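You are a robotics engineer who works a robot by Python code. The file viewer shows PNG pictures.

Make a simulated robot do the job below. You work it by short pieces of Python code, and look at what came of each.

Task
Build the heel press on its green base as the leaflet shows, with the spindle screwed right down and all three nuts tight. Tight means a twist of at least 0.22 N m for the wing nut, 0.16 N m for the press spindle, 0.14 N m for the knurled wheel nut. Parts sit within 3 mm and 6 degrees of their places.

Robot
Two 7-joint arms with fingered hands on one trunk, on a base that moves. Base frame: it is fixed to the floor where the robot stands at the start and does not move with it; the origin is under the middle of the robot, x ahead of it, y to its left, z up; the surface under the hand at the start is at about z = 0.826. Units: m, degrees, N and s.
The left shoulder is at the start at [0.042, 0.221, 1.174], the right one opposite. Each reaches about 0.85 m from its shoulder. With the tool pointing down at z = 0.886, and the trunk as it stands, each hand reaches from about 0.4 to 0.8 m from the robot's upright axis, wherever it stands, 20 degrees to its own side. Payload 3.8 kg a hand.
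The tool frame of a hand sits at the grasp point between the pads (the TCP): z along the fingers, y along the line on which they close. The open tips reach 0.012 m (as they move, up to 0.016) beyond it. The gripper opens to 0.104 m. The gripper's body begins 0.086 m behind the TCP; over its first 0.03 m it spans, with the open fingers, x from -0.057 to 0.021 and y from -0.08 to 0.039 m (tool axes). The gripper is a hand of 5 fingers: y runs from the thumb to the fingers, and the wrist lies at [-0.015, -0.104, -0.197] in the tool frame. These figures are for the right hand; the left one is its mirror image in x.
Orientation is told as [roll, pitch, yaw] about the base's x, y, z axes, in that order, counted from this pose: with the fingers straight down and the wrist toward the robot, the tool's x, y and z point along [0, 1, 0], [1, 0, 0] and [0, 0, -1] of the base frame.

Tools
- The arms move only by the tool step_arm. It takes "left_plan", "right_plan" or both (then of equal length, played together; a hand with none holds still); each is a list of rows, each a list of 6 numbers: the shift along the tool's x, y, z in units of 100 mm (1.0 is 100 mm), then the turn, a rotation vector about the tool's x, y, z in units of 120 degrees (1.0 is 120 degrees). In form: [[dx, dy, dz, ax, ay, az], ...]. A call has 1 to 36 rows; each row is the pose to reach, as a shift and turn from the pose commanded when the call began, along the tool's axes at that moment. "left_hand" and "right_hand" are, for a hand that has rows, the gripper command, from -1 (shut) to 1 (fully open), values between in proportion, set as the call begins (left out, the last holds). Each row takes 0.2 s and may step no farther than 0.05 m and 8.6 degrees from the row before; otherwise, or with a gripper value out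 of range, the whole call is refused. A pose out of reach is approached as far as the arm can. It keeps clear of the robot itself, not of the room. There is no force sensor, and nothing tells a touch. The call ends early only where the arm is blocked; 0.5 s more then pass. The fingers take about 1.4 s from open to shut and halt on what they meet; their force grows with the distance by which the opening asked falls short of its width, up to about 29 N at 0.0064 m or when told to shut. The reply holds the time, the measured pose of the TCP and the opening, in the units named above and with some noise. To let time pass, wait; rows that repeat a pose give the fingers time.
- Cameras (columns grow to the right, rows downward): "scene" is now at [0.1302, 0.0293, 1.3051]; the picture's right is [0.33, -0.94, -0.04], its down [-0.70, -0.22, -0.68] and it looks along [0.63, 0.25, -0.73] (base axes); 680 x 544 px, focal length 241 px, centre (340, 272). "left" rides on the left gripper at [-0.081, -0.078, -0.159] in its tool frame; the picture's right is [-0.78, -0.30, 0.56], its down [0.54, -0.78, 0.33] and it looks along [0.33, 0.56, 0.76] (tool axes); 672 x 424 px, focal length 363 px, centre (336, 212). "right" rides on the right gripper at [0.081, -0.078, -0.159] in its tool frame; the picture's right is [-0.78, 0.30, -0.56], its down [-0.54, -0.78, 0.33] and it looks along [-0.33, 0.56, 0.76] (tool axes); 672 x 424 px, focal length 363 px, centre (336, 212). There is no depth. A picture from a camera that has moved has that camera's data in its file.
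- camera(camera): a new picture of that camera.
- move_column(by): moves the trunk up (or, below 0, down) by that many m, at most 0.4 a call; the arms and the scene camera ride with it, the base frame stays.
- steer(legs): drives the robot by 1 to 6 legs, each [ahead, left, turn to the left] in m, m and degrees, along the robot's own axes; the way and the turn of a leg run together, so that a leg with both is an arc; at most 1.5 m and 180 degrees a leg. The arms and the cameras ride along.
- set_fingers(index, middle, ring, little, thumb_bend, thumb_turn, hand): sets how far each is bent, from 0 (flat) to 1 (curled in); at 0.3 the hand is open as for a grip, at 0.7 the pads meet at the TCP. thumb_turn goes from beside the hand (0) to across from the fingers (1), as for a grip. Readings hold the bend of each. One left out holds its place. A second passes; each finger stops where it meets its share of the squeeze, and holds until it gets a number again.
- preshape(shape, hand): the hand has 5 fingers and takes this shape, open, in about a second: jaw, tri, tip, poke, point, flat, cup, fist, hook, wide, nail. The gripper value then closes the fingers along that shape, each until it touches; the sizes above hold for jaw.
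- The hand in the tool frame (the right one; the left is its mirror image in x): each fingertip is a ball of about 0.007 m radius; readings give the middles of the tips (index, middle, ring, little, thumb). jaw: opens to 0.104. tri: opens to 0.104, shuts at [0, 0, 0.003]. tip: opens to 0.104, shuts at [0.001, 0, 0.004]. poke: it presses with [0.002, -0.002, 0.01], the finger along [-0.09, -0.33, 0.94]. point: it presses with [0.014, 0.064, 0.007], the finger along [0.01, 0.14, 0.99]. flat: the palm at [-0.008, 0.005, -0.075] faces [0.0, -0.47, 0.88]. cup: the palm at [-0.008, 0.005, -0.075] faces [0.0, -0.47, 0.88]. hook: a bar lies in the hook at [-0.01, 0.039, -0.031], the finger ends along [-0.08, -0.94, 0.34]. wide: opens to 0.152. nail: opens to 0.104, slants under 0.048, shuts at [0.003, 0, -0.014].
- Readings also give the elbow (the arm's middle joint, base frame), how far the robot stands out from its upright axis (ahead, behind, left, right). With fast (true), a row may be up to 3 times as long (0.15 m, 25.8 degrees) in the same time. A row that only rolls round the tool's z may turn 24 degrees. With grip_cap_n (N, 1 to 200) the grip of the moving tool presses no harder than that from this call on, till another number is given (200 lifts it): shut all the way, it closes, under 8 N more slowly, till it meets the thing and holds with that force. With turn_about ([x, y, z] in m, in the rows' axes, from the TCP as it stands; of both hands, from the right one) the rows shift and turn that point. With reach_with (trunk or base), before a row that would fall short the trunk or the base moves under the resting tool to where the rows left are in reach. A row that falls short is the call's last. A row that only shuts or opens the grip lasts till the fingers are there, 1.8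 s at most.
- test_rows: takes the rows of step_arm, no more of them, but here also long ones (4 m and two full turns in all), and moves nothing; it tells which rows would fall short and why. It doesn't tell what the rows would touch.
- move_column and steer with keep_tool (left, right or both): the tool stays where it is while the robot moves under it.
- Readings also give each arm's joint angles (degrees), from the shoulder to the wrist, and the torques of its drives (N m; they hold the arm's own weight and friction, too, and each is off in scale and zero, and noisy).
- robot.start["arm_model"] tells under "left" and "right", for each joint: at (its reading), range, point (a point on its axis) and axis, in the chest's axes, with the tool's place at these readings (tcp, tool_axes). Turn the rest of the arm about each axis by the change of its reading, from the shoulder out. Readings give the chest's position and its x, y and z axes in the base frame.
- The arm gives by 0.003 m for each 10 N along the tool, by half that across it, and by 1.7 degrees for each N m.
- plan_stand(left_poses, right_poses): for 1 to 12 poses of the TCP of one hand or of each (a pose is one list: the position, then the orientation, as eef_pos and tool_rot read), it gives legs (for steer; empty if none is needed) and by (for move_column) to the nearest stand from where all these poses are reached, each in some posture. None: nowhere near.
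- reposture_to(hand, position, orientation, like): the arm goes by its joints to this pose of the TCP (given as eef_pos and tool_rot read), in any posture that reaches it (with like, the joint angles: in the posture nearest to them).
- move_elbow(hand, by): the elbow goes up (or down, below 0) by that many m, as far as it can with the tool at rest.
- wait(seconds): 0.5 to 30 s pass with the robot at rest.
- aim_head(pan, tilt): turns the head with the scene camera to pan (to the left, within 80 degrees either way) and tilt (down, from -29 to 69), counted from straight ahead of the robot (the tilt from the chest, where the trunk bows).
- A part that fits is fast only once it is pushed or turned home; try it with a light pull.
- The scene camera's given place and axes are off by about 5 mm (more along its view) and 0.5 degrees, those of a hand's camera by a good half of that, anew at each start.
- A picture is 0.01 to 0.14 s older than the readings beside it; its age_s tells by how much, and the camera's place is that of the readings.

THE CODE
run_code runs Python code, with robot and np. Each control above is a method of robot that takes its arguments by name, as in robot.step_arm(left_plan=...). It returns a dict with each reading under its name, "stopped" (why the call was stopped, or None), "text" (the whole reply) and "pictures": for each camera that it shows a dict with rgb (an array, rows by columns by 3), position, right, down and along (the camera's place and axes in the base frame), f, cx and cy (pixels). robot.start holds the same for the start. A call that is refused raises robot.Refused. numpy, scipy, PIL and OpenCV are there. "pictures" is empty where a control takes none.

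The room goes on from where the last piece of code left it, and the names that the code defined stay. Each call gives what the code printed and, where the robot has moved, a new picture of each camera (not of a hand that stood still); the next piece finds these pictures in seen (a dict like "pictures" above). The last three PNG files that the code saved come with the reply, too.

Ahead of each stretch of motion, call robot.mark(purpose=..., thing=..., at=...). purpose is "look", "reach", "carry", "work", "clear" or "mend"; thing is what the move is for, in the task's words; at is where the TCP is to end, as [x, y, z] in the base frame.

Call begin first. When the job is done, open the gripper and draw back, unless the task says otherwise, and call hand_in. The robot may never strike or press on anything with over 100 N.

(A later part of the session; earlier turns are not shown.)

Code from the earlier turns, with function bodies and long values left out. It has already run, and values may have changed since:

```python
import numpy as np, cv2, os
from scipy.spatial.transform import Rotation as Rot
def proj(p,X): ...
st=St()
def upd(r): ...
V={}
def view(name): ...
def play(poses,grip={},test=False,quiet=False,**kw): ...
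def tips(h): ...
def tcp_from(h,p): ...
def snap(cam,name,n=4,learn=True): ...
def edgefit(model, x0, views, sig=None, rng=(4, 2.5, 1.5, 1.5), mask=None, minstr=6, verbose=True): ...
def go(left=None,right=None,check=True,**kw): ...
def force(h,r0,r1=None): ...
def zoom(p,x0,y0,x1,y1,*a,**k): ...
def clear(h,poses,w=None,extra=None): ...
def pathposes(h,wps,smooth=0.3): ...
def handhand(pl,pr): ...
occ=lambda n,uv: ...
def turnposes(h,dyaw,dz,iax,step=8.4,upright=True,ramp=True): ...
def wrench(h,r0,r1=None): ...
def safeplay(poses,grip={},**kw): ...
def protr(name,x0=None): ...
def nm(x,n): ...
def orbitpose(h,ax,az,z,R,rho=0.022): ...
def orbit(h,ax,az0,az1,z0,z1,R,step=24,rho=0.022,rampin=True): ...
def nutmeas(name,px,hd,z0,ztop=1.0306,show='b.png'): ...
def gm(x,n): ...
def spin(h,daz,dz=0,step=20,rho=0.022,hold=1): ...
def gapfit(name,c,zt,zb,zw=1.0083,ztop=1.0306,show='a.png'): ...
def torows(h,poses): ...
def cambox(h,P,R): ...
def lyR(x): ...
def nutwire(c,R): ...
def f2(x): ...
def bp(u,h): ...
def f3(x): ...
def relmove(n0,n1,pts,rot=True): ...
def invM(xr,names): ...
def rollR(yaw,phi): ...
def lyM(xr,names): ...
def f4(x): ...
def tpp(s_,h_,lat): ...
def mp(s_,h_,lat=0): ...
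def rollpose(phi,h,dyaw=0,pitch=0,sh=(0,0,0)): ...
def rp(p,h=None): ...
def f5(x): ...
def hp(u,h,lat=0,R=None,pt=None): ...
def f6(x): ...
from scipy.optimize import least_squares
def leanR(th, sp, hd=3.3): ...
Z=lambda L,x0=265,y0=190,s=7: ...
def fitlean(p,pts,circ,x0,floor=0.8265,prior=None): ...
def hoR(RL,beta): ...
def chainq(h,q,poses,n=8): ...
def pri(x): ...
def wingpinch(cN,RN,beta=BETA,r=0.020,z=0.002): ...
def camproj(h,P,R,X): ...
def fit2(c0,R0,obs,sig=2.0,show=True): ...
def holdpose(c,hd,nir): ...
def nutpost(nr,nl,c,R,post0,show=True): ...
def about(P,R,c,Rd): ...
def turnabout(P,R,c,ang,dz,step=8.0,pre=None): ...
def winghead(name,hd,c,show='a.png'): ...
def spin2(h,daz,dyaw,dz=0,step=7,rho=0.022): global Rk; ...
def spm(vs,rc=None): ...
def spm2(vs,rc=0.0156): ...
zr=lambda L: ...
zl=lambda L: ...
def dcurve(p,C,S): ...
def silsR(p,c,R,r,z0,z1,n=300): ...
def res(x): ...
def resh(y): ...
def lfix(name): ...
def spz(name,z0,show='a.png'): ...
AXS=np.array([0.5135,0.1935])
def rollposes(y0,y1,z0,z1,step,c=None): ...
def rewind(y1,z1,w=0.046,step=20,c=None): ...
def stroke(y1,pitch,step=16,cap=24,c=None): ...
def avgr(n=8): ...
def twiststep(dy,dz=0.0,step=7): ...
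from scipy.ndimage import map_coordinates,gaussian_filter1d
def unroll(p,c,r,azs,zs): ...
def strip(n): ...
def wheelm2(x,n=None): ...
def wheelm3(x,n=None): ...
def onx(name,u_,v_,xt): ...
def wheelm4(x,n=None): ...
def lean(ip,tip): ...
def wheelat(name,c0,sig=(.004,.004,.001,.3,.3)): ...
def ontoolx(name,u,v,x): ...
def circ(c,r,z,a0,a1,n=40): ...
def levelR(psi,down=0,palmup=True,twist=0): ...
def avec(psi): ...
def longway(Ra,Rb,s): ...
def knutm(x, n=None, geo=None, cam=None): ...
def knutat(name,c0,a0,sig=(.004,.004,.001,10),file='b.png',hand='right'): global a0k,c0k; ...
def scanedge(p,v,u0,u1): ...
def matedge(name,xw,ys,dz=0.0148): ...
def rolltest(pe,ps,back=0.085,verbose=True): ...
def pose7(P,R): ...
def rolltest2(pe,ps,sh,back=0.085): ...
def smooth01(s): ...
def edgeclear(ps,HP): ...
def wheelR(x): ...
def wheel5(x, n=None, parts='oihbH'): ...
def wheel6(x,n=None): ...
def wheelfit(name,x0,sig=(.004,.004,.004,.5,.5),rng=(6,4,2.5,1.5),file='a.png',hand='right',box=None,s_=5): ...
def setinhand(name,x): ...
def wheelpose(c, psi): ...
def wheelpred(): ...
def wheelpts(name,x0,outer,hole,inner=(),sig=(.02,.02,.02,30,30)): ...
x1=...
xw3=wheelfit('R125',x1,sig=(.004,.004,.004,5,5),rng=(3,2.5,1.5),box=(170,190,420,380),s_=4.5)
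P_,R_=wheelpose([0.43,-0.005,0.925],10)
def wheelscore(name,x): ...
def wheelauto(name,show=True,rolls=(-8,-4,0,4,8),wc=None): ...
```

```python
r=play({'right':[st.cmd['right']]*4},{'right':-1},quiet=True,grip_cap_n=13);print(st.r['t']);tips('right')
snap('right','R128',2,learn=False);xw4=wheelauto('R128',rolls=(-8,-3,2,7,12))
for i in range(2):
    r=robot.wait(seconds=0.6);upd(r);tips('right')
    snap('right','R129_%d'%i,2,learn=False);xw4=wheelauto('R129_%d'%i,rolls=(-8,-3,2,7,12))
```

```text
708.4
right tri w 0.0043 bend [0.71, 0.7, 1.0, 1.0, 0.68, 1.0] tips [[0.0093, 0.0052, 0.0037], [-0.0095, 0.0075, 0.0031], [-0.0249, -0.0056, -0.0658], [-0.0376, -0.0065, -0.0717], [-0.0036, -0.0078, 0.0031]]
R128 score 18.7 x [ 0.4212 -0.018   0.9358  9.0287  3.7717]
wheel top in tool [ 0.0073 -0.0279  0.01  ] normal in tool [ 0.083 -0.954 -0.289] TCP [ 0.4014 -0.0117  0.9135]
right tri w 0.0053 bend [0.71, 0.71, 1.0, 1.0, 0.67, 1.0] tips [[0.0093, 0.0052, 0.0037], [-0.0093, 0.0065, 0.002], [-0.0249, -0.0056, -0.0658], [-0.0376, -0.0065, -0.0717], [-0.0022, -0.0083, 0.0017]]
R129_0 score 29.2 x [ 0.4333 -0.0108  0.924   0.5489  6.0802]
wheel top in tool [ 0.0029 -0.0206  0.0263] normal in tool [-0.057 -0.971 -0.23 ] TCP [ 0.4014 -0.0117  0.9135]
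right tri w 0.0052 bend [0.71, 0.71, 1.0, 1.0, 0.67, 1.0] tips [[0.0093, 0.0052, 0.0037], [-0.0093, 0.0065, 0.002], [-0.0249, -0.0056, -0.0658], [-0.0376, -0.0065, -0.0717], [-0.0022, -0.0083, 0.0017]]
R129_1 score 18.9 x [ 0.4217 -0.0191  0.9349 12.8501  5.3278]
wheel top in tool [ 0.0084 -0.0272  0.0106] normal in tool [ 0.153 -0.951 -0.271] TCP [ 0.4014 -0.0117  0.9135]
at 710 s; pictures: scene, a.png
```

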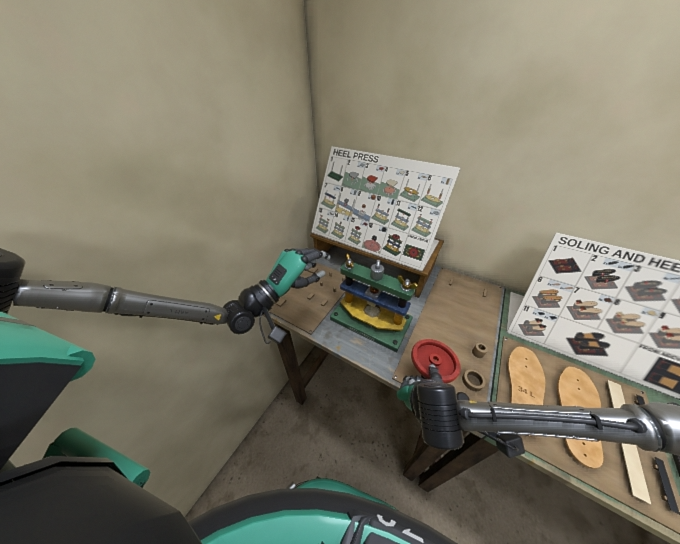

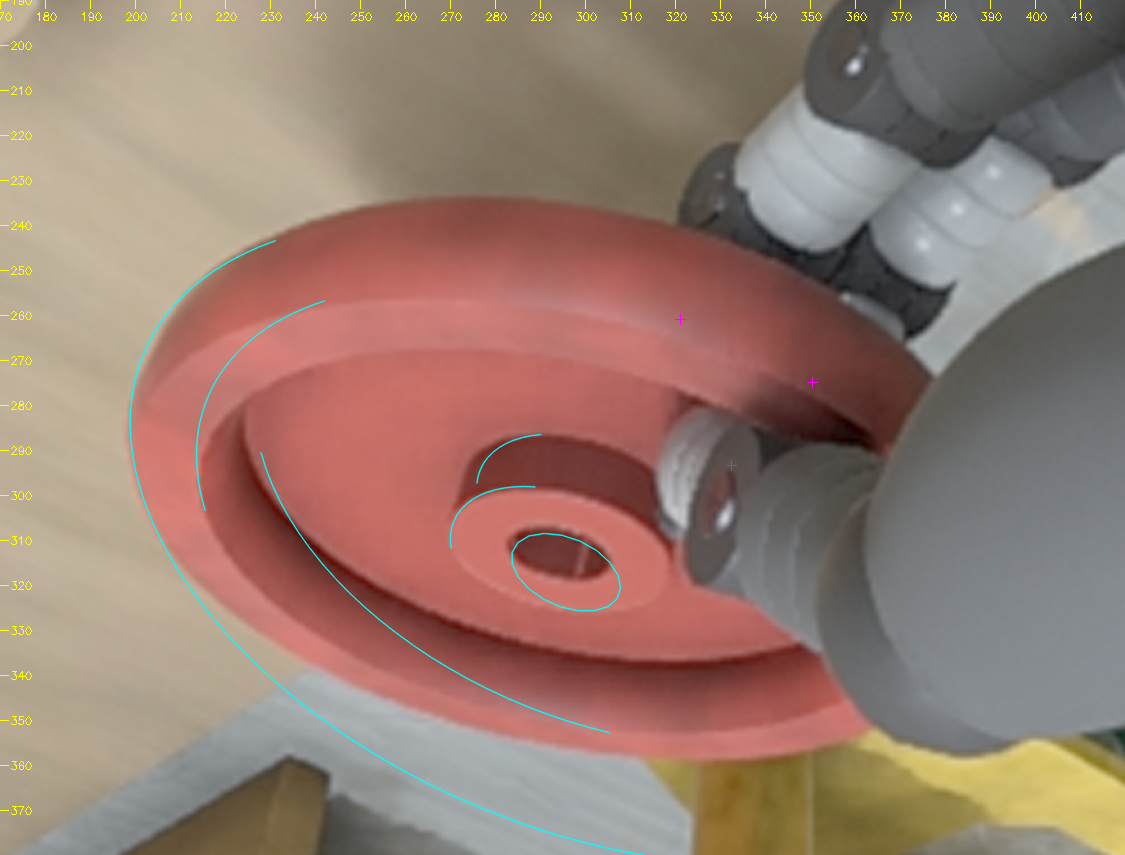

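```python
def wheelauto(name,starts=None,show=True):
    p=view(name);Pv,Rv=tcp_from('right',V[name]['raw']);best=[]
    for dx,dn,dm in starts or [(0,0,0),(.003,0,0),(-.003,0,0),(0,.08,0),(0,-.08,0),(.003,.08,0),(-.003,-.08,0),(0,0,.06),(0,0,-.06),(.003,.15,-.04),(-.003,.15,-.04)]:
        n=Rv@(st.wn+[dn,0,dm]);n/=np.linalg.norm(n);c=Pv+Rv@(st.wc+[dx,0,0])
        x0=np.r_[c,np.degrees(-np.arcsin(n[1])),np.degrees(np.arcsin(n[0]))]
        st.waz=np.degrees(np.arctan2(*(np.array(p['position'])-c)[[1,0]]))
        x=edgefit(wheel6,x0,{name:p},sig=[.004,.004,.004,5,5],rng=(4,3,2,1.5),verbose=False)
        best.append((wheelscore(name,x),x))
    sc,x=max(best,key=lambda b:b[0]);print(name,'score',round(sc,1),'x',np.round(x,4))
    wheelfit(name,x,rng=None,box=(170,190,420,380),s_=4.5);return x
st.wc=np.array([0.0029,-0.0206,0.0263]);st.wn=np.array([-0.057,-0.971,-0.23])
for nme in ('R128','R129_0','R129_1'): xw4=wheelauto(nme)
setinhand('R129_1',xw4)
ZS=1.037+0.0148   # rim top when seated
def carrypath(psi):
    return [wheelpose([0.44,0.0,0.99],12)+(0.10,20),wheelpose([0.455,0.04,1.075],16)+(0.10,20),wheelpose([0.485,0.13,1.098],psi)+(0.10,20),wheelpose([AXS[0]-0.002,AXS[1],1.088],psi)+(0.06,20)]
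print(AXS)
for psi in (15,25):
    ps_=pathposes('right',carrypath(psi))+[wheelpose([AXS[0],AXS[1],ZS],psi)]
    print(psi,len(ps_),robot.test_rows(right_plan=torows('right',ps_))['text'][:300])
    handhand([st.cmd['left']]*len(ps_),ps_)
    clear('right',ps_,0.004)
print({k:v for k,v in st.obs.items()}.keys())
```

```text
R128 score 29.1 x [ 0.4329 -0.01    0.9249 -2.4272  4.4628]
wheel top in tool [ 0.002  -0.0213  0.0257] normal in tool [-0.112 -0.962 -0.249] TCP [ 0.4014 -0.0117  0.9135]
R129_0 score 29.2 x [ 0.4332 -0.0108  0.924   0.5504  6.0866]
wheel top in tool [ 0.0029 -0.0206  0.0262] normal in tool [-0.057 -0.971 -0.23 ] TCP [ 0.4014 -0.0117  0.9135]
R129_1 score 29.4 x [ 0.4333 -0.011   0.9238  1.6536  6.4335]
wheel top in tool [ 0.0031 -0.0205  0.0263] normal in tool [-0.037 -0.973 -0.228] TCP [ 0.4014 -0.0117  0.9135]
[0.5135 0.1935]
15 22 every row is in reach
right fingertips at the last pose, as now bent (base frame): [[0.488, 0.183, 1.031], [0.482, 0.2, 1.031], [0.417, 0.199, 1.058], [0.409, 0.209, 1.061], [0.487, 0.194, 1.045]]
hand-hand [210. 207. 205. 203. 198. 191. 184. 179. 173. 162. 149. 137. 126. 118. 109.  98.  87.  76.  65.  54.  51.  56.]
right clear mm (row,pt) {'postL': (66, 21, 6), 'postR': (56, 15, 0), 'blue': (80, 21, 1), 'shelf': (195, 21, 0), 'leaflet': (192, 21, 0), 'green': (15, 21, 0), 'yellow': (135, 0, 6), 'base': (115, 0, 6)}
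25 21 every row is in reach
right fingertips at the last pose, as now bent (base frame): [[0.49, 0.179, 1.031], [0.482, 0.195, 1.031], [0.418, 0.182, 1.058], [0.408, 0.191, 1.061], [0.488, 0.189, 1.045]]
hand-hand [209. 207. 205. 202. 197. 190. 183. 178. 172. 162. 152. 144. 136. 128. 116. 105.  93.  82.  71.  67.  70.]
right clear mm (row,pt) {'postL': (71, 20, 6), 'postR': (52, 15, 0), 'blue': (79, 20, 1), 'shelf': (193, 20, 0), 'leaflet': (190, 20, 0), 'green': (14, 20, 0), 'yellow': (135, 0, 6), 'base': (115, 0, 6)}
dict_keys(['postL', 'postR', 'blue', 'shelf', 'leaflet', 'green', 'yellow', 'base'])
at 710 s; pictures: scene, a.png
```

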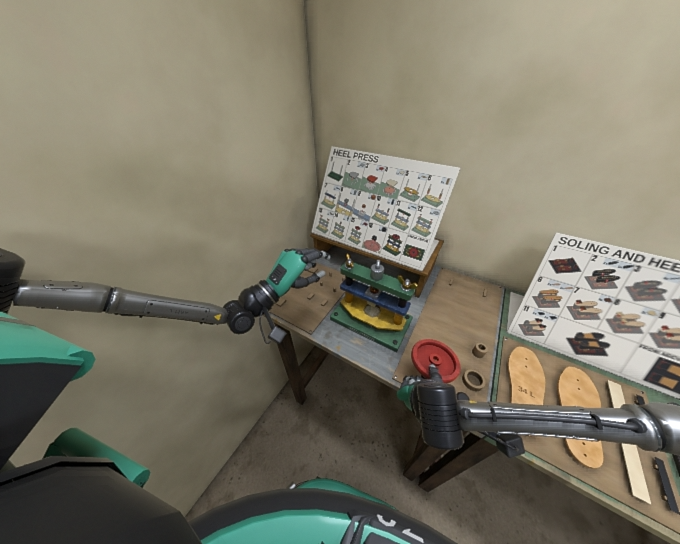

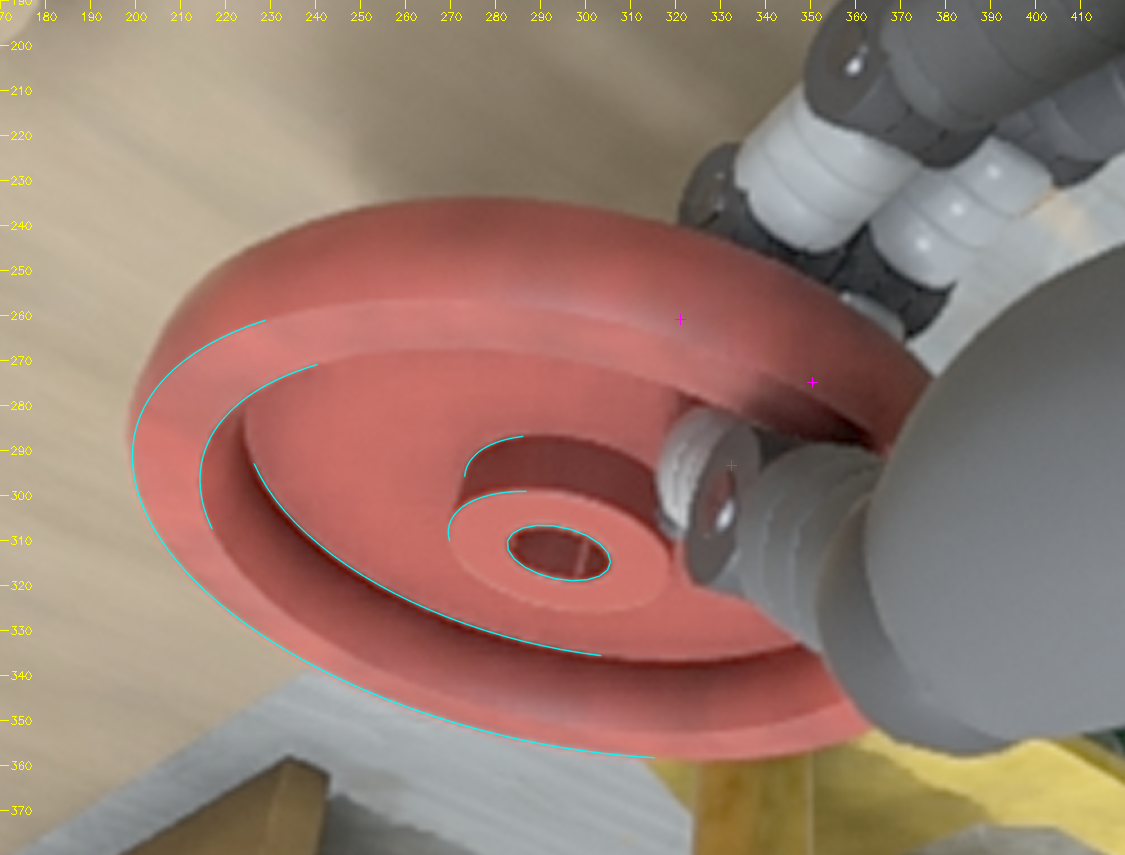

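```python
PSI=20
robot.mark(purpose='carry',thing='red wheel',at=[float(v) for v in wheelpose([AXS[0],AXS[1],ZS],PSI)[0]])
go(right=carrypath(PSI),smooth=0.5)
tips('right')
snap('right','R130',3,learn=False);xw5=wheelauto('R130')
pL=snap('left','L163',4,learn=False)
zoom(pL,370,50,640,300,4,'b.png',gamma=0.6)
```

```text
t=714.5 stopped=None
 right pos [0.4835 0.1886 1.0743] rot [-9.3, 76.6, -169.6] w 0.0044 err(mm) [1.7 1.8 0.1] (deg) [ 0.   0.1 -0.1]
   q [86.8, 5.7, -98.3, 92.0, 44.9, -76.8, -89.1] tq [23.28, 0.15, 12.03, 0.93, -1.13, 0.19, 0.14] elbow [0.3547, -0.1801, 1.2732]
 TEXT: ["right joints allow a turn about the tool's z of: [130.0, -120.0]"]
right tri w 0.0044 bend [0.7, 0.71, 1.0, 1.0, 0.68, 1.0] tips [[0.0081, 0.0059, 0.0032], [-0.0085, 0.0047, 0.0026], [-0.0249, -0.0056, -0.0658], [-0.0376, -0.0065, -0.0717], [0.001, -0.0074, 0.0019]]
R130 score 29.5 x [0.5138 0.1937 1.0867 6.1267 2.4816]
wheel top in tool [ 0.0042 -0.0199  0.0265] normal in tool [ 0.078 -0.972 -0.223] TCP [0.4836 0.188  1.0735]
at 714 s; pictures: scene, right, a.png, b.png
```

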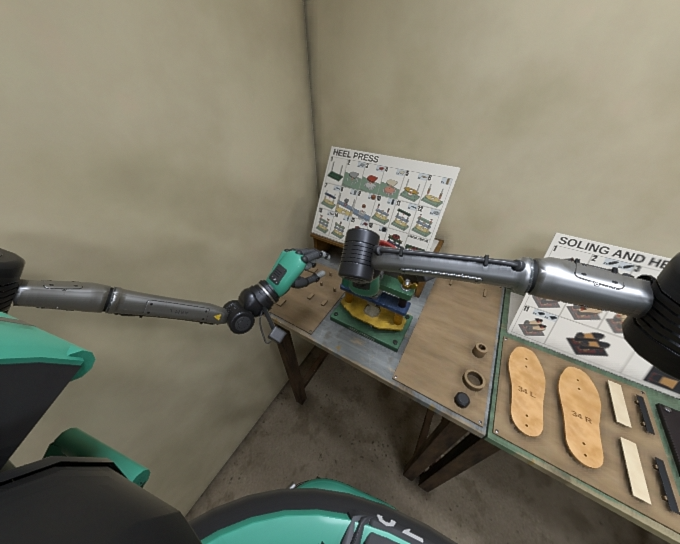

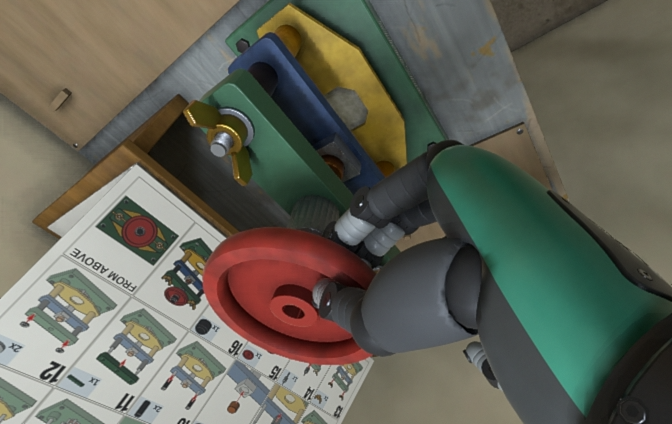

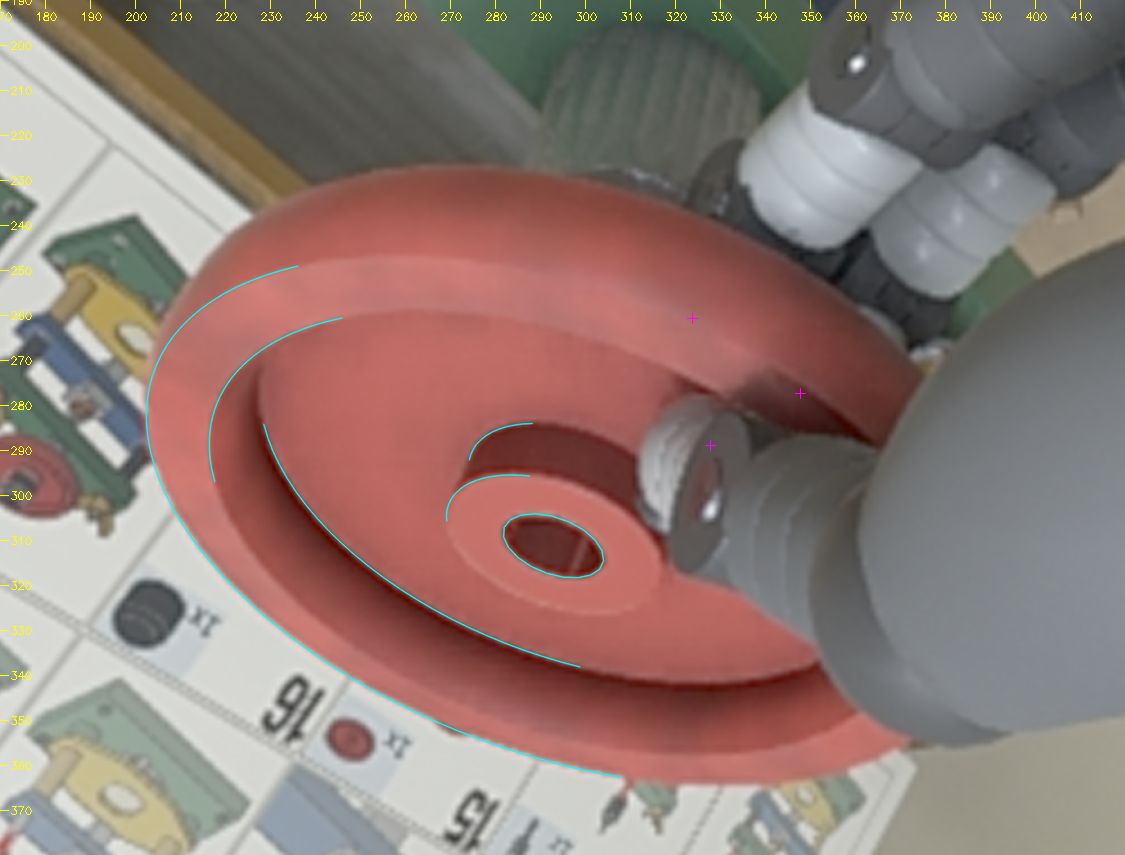

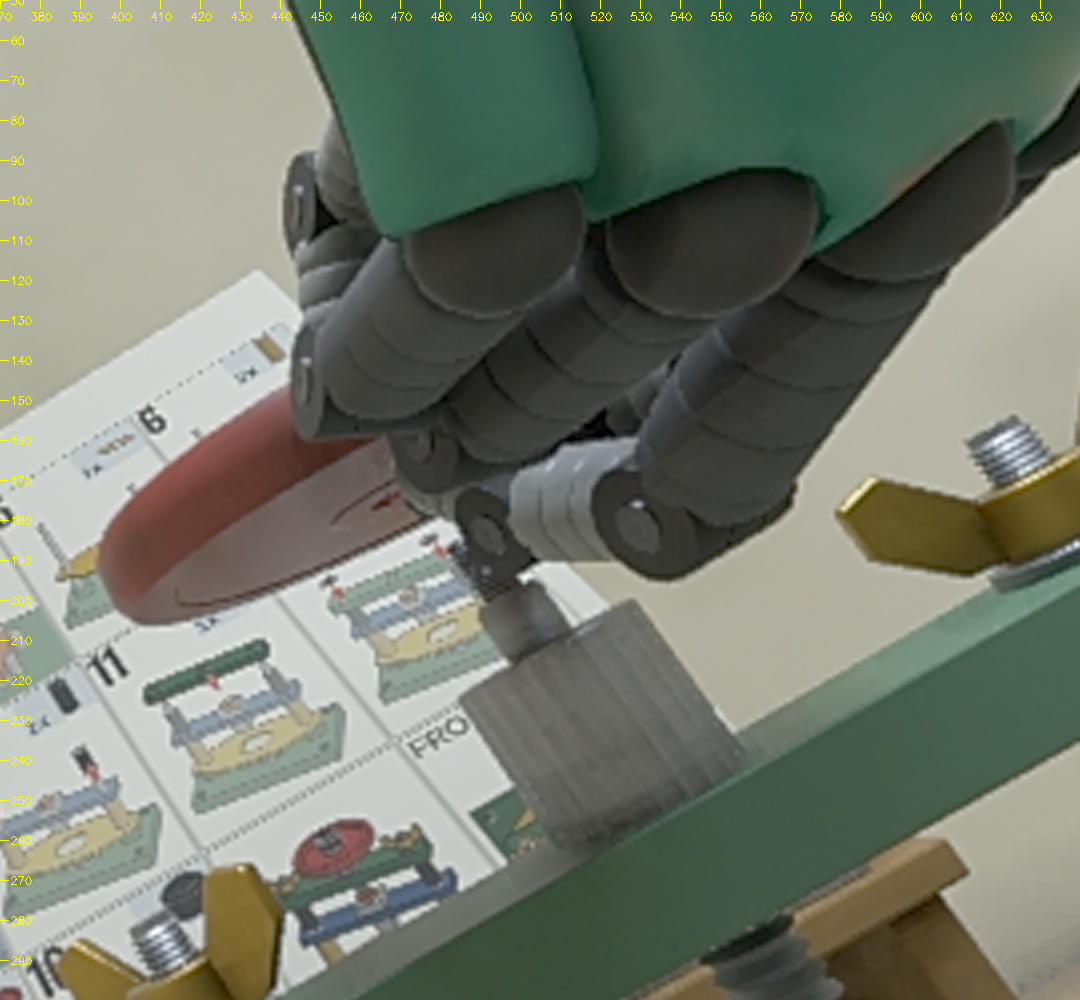

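```python
def collarm(x,n,z0=1.0054,zs=(0.003,0.012),base=True,top=False):
    p=view(n);d=np.array(p['position'])[:2]-AXS[:2];az=np.degrees(np.arctan2(d[1],d[0]));be=np.degrees(np.arccos(0.0156/np.linalg.norm(d)))
    out=[]
    for sg in (1,-1):
        a=np.radians(az+sg*be);out.append(np.c_[np.full(10,x[0]+0.0156*np.cos(a)),np.full(10,x[1]+0.0156*np.sin(a)),x[2]+np.linspace(*zs,10)])
    if base: out.append(circ(x,0.0156,x[2],az-70,az+70,24))
    if top: out.append(circ(x,0.0156,x[2]+0.0305,az-60,az+60,20))
    return out
def wheelsil(x,n,side=1,z=(-0.011,-0.003)):
    p=view(n);d=np.array(p['position'])[:2]-x[:2];az=np.degrees(np.arctan2(d[1],d[0]));be=np.degrees(np.arccos(0.0516/np.linalg.norm(d)))
    a=np.radians(az-side*be);return x[:3]+np.c_[np.full(8,0.0516*np.cos(a)),np.full(8,0.0516*np.sin(a)),np.linspace(*z,8)]@wheelR(x).T
pR=view('R130')
xc=edgefit(lambda x,n:collarm(x,n),np.r_[AXS[:2],1.0054],{'R130':pR},sig=[.003,.003,.001],rng=(4,3,2,1.5),minstr=3)
xl=edgefit(lambda x,n:collarm(x,n,zs=(0.008,0.028),base=False,top=True),np.r_[AXS[:2],1.0054],{'L163':pL},sig=[.002,.003,.003],rng=(5,3,2,1.5),minstr=3)
hb=xw5[:3]-wheelR(xw5)[:,2]*0.0145
print('hole mouth (right view)',np.round(hb,4),'collar',np.round(xc,4),'diff',np.round((hb-xc)*1000,1))
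zoom(pR,270,180,360,250,10,'a.png',gamma=0.6,marks=collarm(xc,'R130'))
xwl=xw5+np.r_[xl-xc,0,0]
R_=wheelR(xwl);mk_=[xwl[:3]+circ((0,0),0.0516,z_,0,360,90)@R_.T for z_ in (0,-0.0145)]+[xwl[:3]+circ((0,0),0.0064,-0.0145,0,360,30)@R_.T]
zoom(pL,380,130,570,275,6,'b.png',gamma=0.6,marks=collarm(xl,'L163',zs=(0.008,0.028),base=False,top=True)+mk_)
print(np.round(pL['position'],4),np.round(pR['position'],4))
```

```text
fit [0.515  0.1927 1.006 ] n {'R130': 41} med 0.26
fit [0.5039 0.195  1.0055] n {'L163': 40} med 0.23
hole mouth (right view) [0.5132 0.1952 1.0723] collar [0.515  0.1927 1.006 ] diff [-1.8  2.6 66.4]
[0.2487 0.2576 1.044 ] [0.3857 0.0634 1.1834]
at 714 s; pictures: a.png, b.png
```

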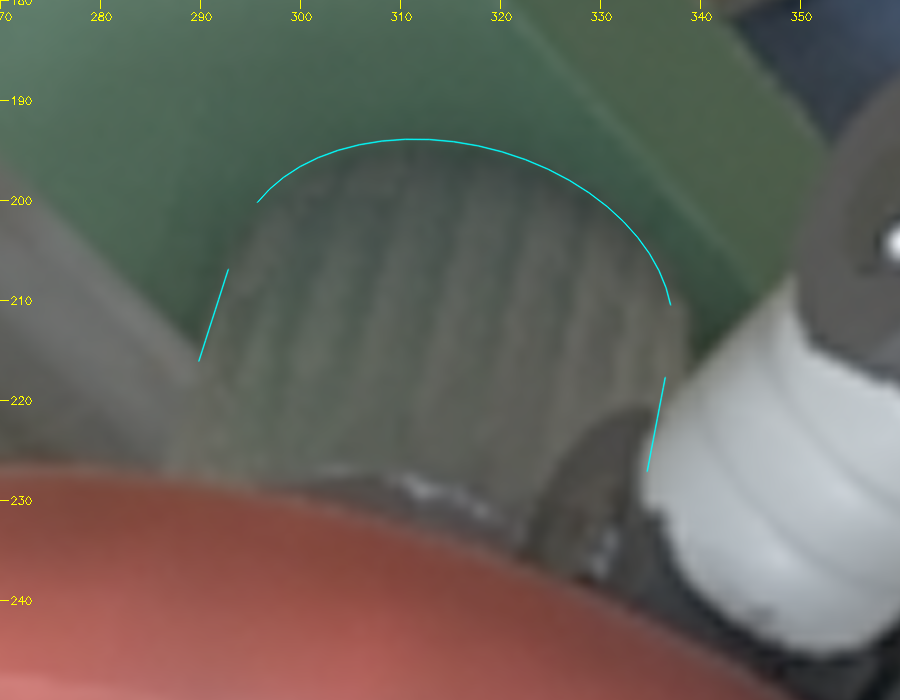

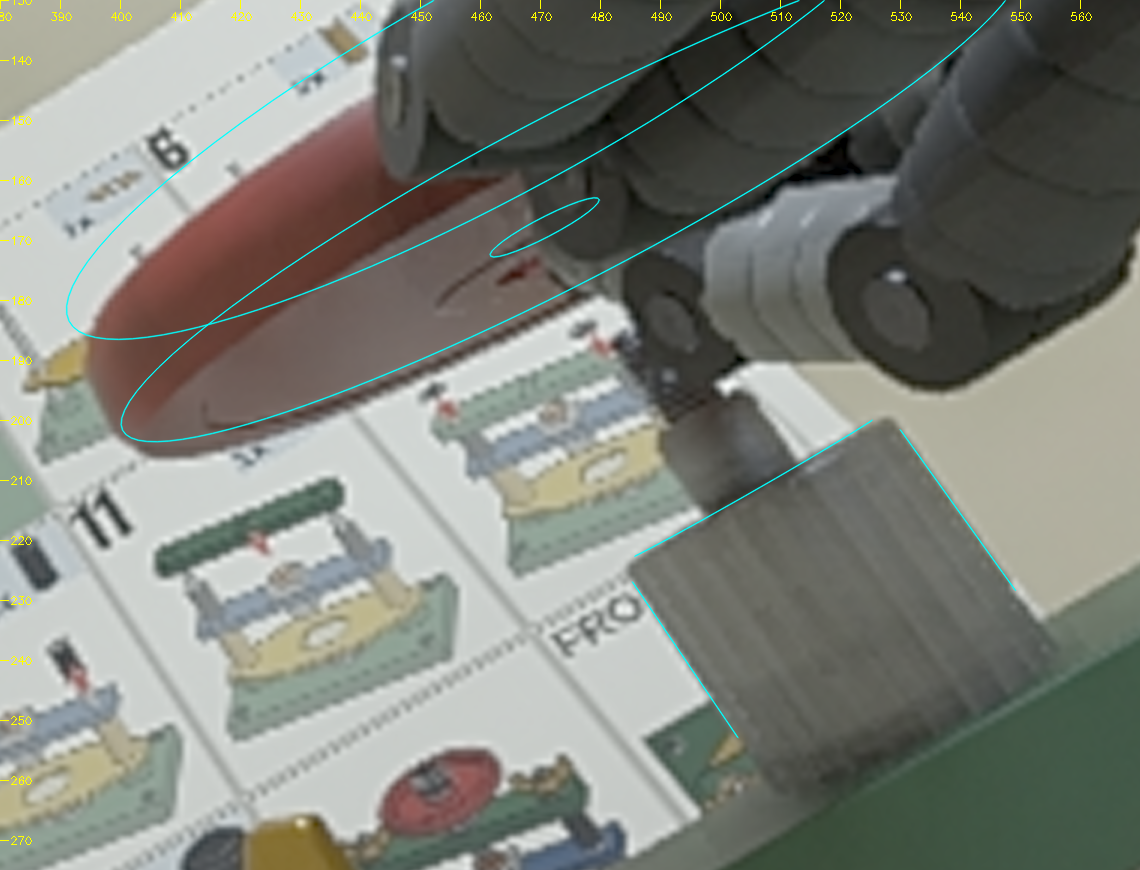

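```python
def collarm(x,n,zs=(0.003,0.012),base=True,top=False,r=0.0162,zs2=None):
    p=view(n);d=np.array(p['position'])[:2]-AXS[:2];az=np.degrees(np.arctan2(d[1],d[0]));be=np.degrees(np.arccos(r/np.linalg.norm(d)))
    out=[]
    for sg in (1,-1):
        zz_=zs if (sg==1 or zs2 is None) else zs2
        a=np.radians(az+sg*be);out.append(np.c_[np.full(10,x[0]+r*np.cos(a)),np.full(10,x[1]+r*np.sin(a)),x[2]+np.linspace(*zz_,10)])
    if base: out.append(circ(x,r,x[2],az-70,az+70,24))
    if top: out.append(circ(x,r,x[2]+0.0312,az-60,az+60,20))
    return out
def studoff(nR,nL,xw,show=True):
    pR=view(nR);pL=view(nL)
    mR=lambda x,n:collarm(x,n,zs=(0.001,0.011),zs2=(0.0,0.003))
    xc=edgefit(mR,np.r_[AXS[:2],1.0054],{nR:pR},sig=[.003,.003,.001],rng=(4,3,2,1.5),minstr=3,verbose=False)
    mL=lambda x,n:collarm(x,n,zs=(0.008,0.028),base=False,top=True)
    xl=edgefit(mL,np.r_[AXS[:2],1.0054],{nL:pL},sig=[.0002,.003,.003],rng=(5,3,2,1.5),minstr=3,verbose=False)
    hb=xw[:3]-wheelR(xw)[:,2]*0.0145
    print('collar R',np.round(xc,4),'L',np.round(xl,4),'mouth-collar (right view)',np.round((hb-xc)*1000,1))
    xwl=xw+np.r_[xl-xc,0,0];R_=wheelR(xwl)
    mk_=[xwl[:3]+circ((0,0),0.0516,z_,0,360,90)@R_.T for z_ in (0,-0.0145)]+[xwl[:3]+circ((0,0),0.0064,-0.0145,0,360,30)@R_.T]
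    zoom(pL,380,130,570,275,6,'b.png',gamma=0.6,marks=mL(xl,nL)+mk_)
    u,v=proj(pR,xc[None])[0];zoom(pR,u-45,v-35,u+45,v+35,10,'c.png',gamma=0.6,marks=mR(xc,nR))
    return hb-xc,xc,xl
off,xc,xl=studoff('R130','L163',xw5)
```

```text
collar R [0.5141 0.1927 1.0073] L [0.5135 0.1927 1.0045] mouth-collar (right view) [-0.9  2.5 65.1]
at 714 s; pictures: b.png, c.png
```

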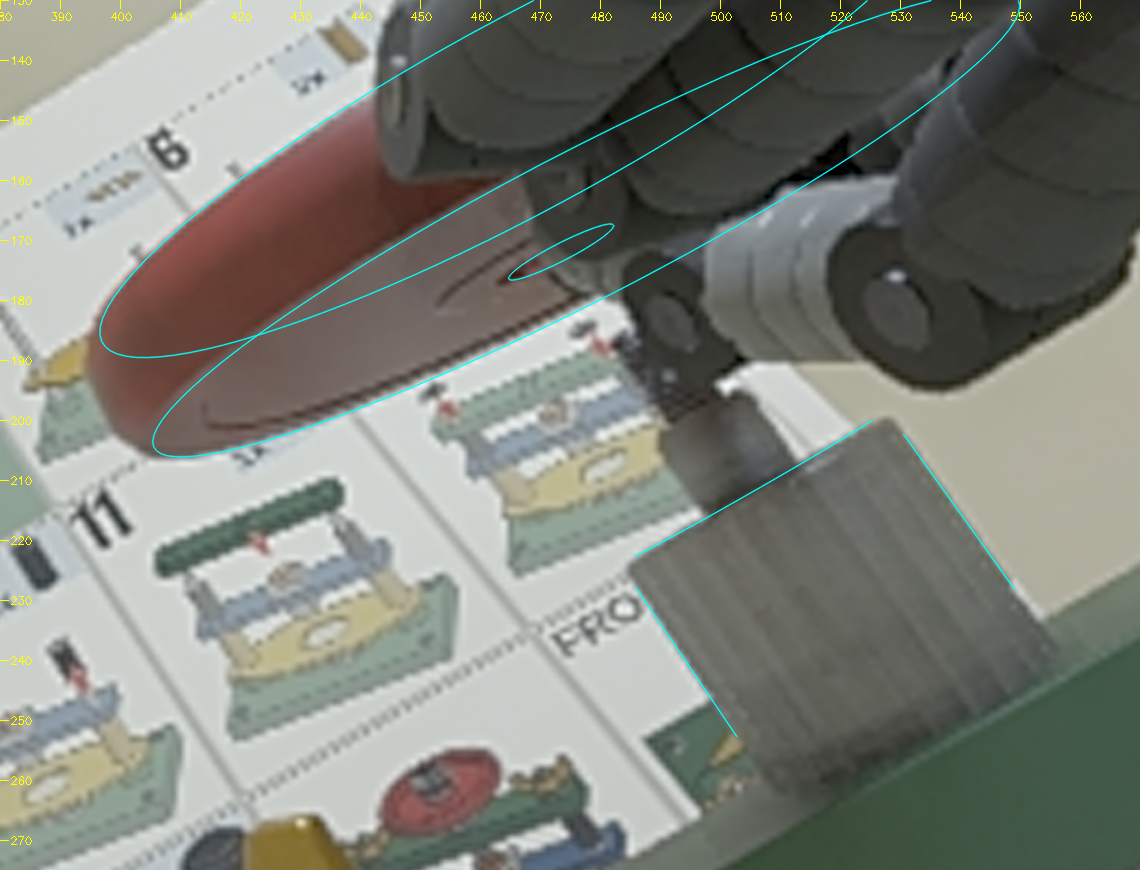

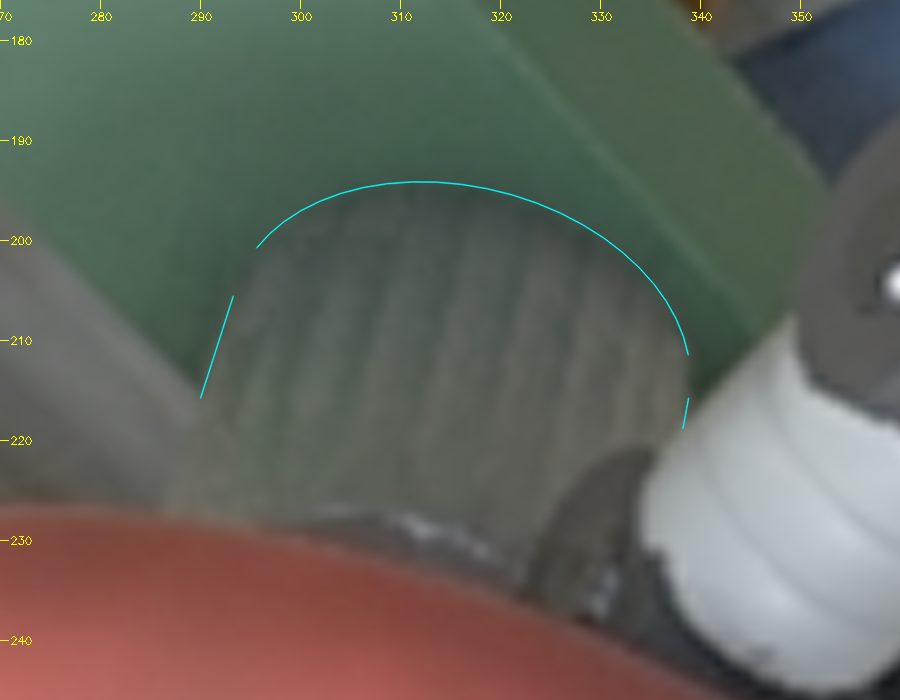

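```python
def movewheel(xw,d,frac=(0.6,1.0)):
    # shift the hole's lower mouth by d and take out part of the tilt, as a change of the commanded pose
    P,R=st.cmd['right'];Pv,Rv=tcp_from('right',V[st.wview]['raw'])
    mouth_t=Rv.T@(xw[:3]-wheelR(xw)[:,2]*0.0145-Pv)
    dR=Rot.from_rotvec(np.radians([-xw[3]*frac[0],-xw[4]*frac[1],0])).as_matrix()
    Rn=dR@R;return P+R@mouth_t+np.array(d)-Rn@mouth_t,Rn
st.wview='R130';setinhand('R130',xw5);r_free=st.r
P_,R_=movewheel(xw5,[0.0003,-0.0031,-0.009])
go(right=[(P_,R_,0.02,10)])
tips('right')
snap('right','R131',3,learn=False);xw6=wheelauto('R131');snap('left','L164',3,learn=False)
off,xc,xl=studoff('R131','L164',xw6)
```

```text
t=715.8 stopped=None
 right pos [0.482  0.1852 1.0628] rot [9.9, 77.7, -150.7] w 0.0039 err(mm) [-0.   1.5 -1.6] (deg) [0.1 0.1 0.1]
   q [86.7, 4.1, -100.6, 90.9, 43.7, -78.8, -89.6] tq [22.87, -0.75, 12.13, 0.24, -1.06, -0.05, 0.12] elbow [0.3546, -0.1732, 1.2716]
 TEXT: ["right joints allow a turn about the tool's z of: [130.0, -120.0]"]
right tri w 0.0039 bend [0.7, 0.71, 1.0, 1.0, 0.68, 1.0] tips [[0.0081, 0.0059, 0.0032], [-0.0083, 0.0052, 0.0032], [-0.0249, -0.0056, -0.0658], [-0.0376, -0.0065, -0.0717], [-0.0001, -0.0081, 0.002]]
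R131 score 29.4 x [ 0.5118  0.1927  1.0783  1.2857 -0.3318]
wheel top in tool [ 0.0037 -0.0201  0.0262] normal in tool [ 0.056 -0.973 -0.225] TCP [0.4826 0.1857 1.0641]
collar R [0.5146 0.1955 1.0072] L [0.5135 0.1927 1.0045] mouth-collar (right view) [-2.7 -2.5 56.6]
at 716 s; pictures: scene, right, a.png, b.png, c.png
```

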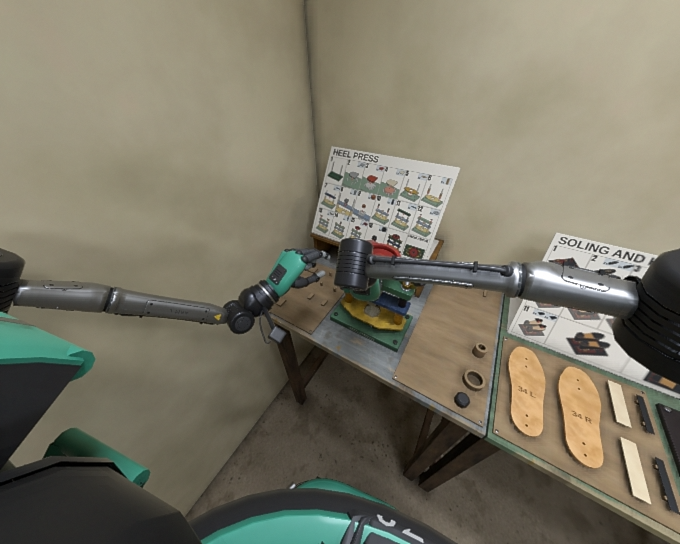

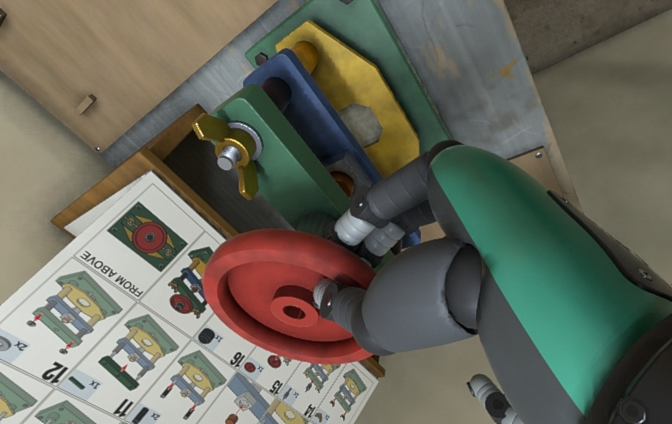

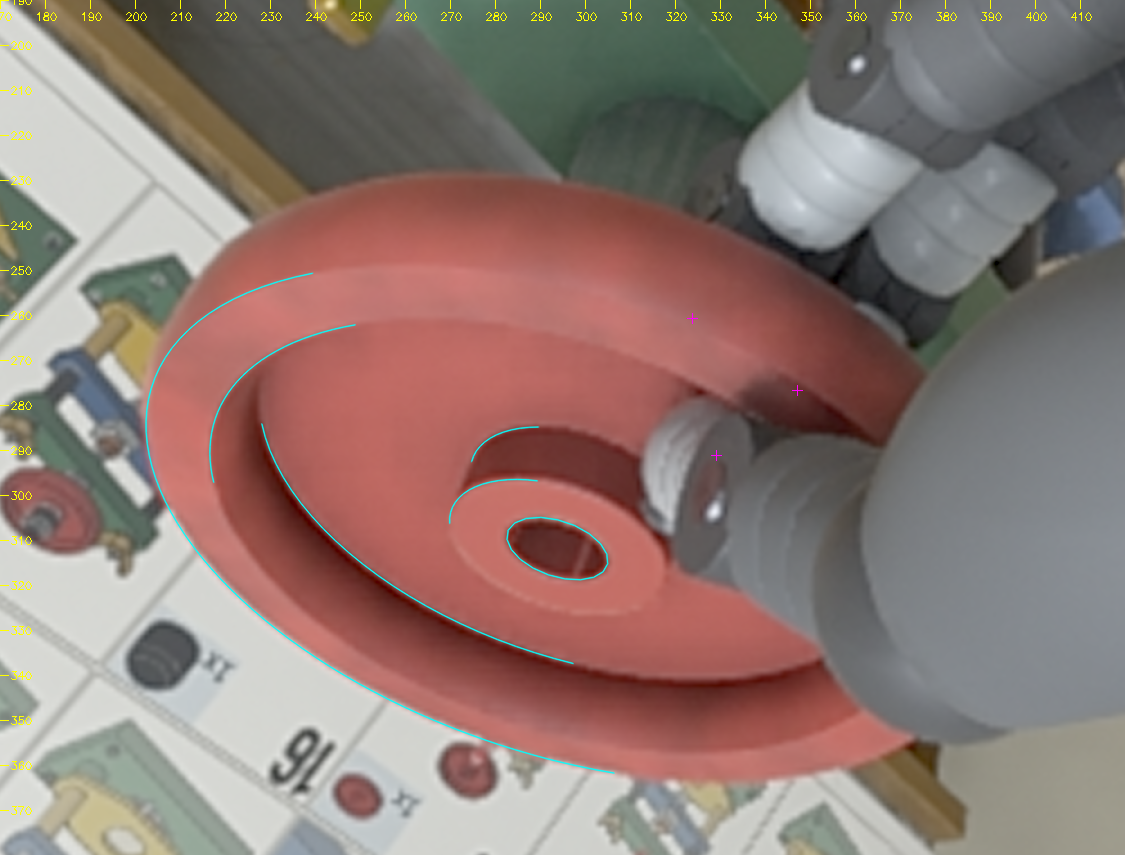

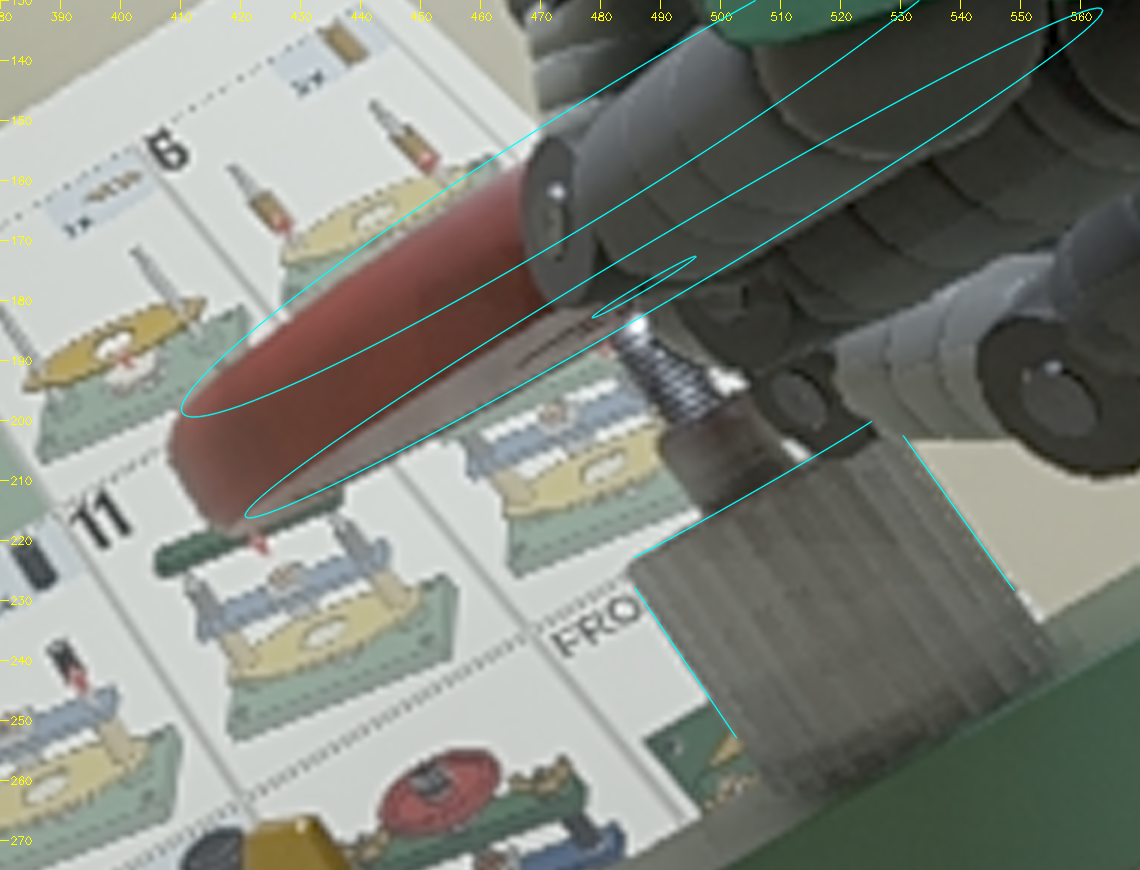

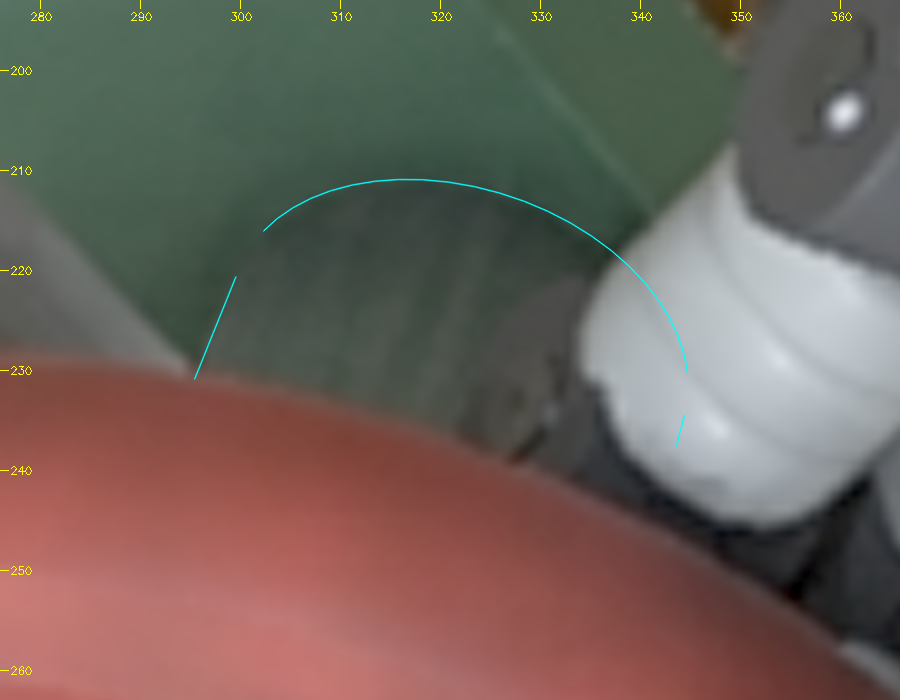

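```python
st.wview='R131';setinhand('R131',xw6);r_free=st.r
P_,R_=movewheel(xw6,[0.001,0.0003,-0.013],frac=(0.5,0.5))
go(right=[(P_,R_,0.02,10)])
tips('right');print(force('right',r_free))
snap('right','R132',3,learn=False);xw7=wheelauto('R132');snap('left','L165',3,learn=False)
zoom(view('R132'),255,275,335,345,12,'c.png',gamma=0.7)
zoom(view('L165'),400,140,580,275,6,'b.png',gamma=0.6)
```

```text
t=717.0 stopped=None
 right pos [0.4838 0.1861 1.0515] rot [12.0, 77.4, -148.7] w 0.0039 err(mm) [ 0.8  2.1 -0. ] (deg) [ 0.2 -0.   0.1]
   q [85.7, 3.3, -101.6, 89.6, 42.8, -78.2, -89.4] tq [22.9, -0.34, 11.78, 1.11, -1.24, -0.12, 0.14] elbow [0.3562, -0.1709, 1.264]
 TEXT: ["right joints allow a turn about the tool's z of: [130.0, -110.0]"]
right tri w 0.0039 bend [0.7, 0.71, 1.0, 1.0, 0.68, 1.0] tips [[0.0081, 0.0059, 0.0032], [-0.0083, 0.0052, 0.0032], [-0.0249, -0.0056, -0.0658], [-0.0376, -0.0065, -0.0717], [-0.0001, -0.0081, 0.002]]
[ 0.8  0.6 -1.2]
R132 score 29.4 x [ 0.5121  0.1931  1.067   0.7279 -0.6823]
wheel top in tool [ 0.0035 -0.02    0.0263] normal in tool [ 0.054 -0.972 -0.227] TCP [0.4829 0.1858 1.0529]
at 717 s; pictures: scene, right, a.png, c.png, b.png
```

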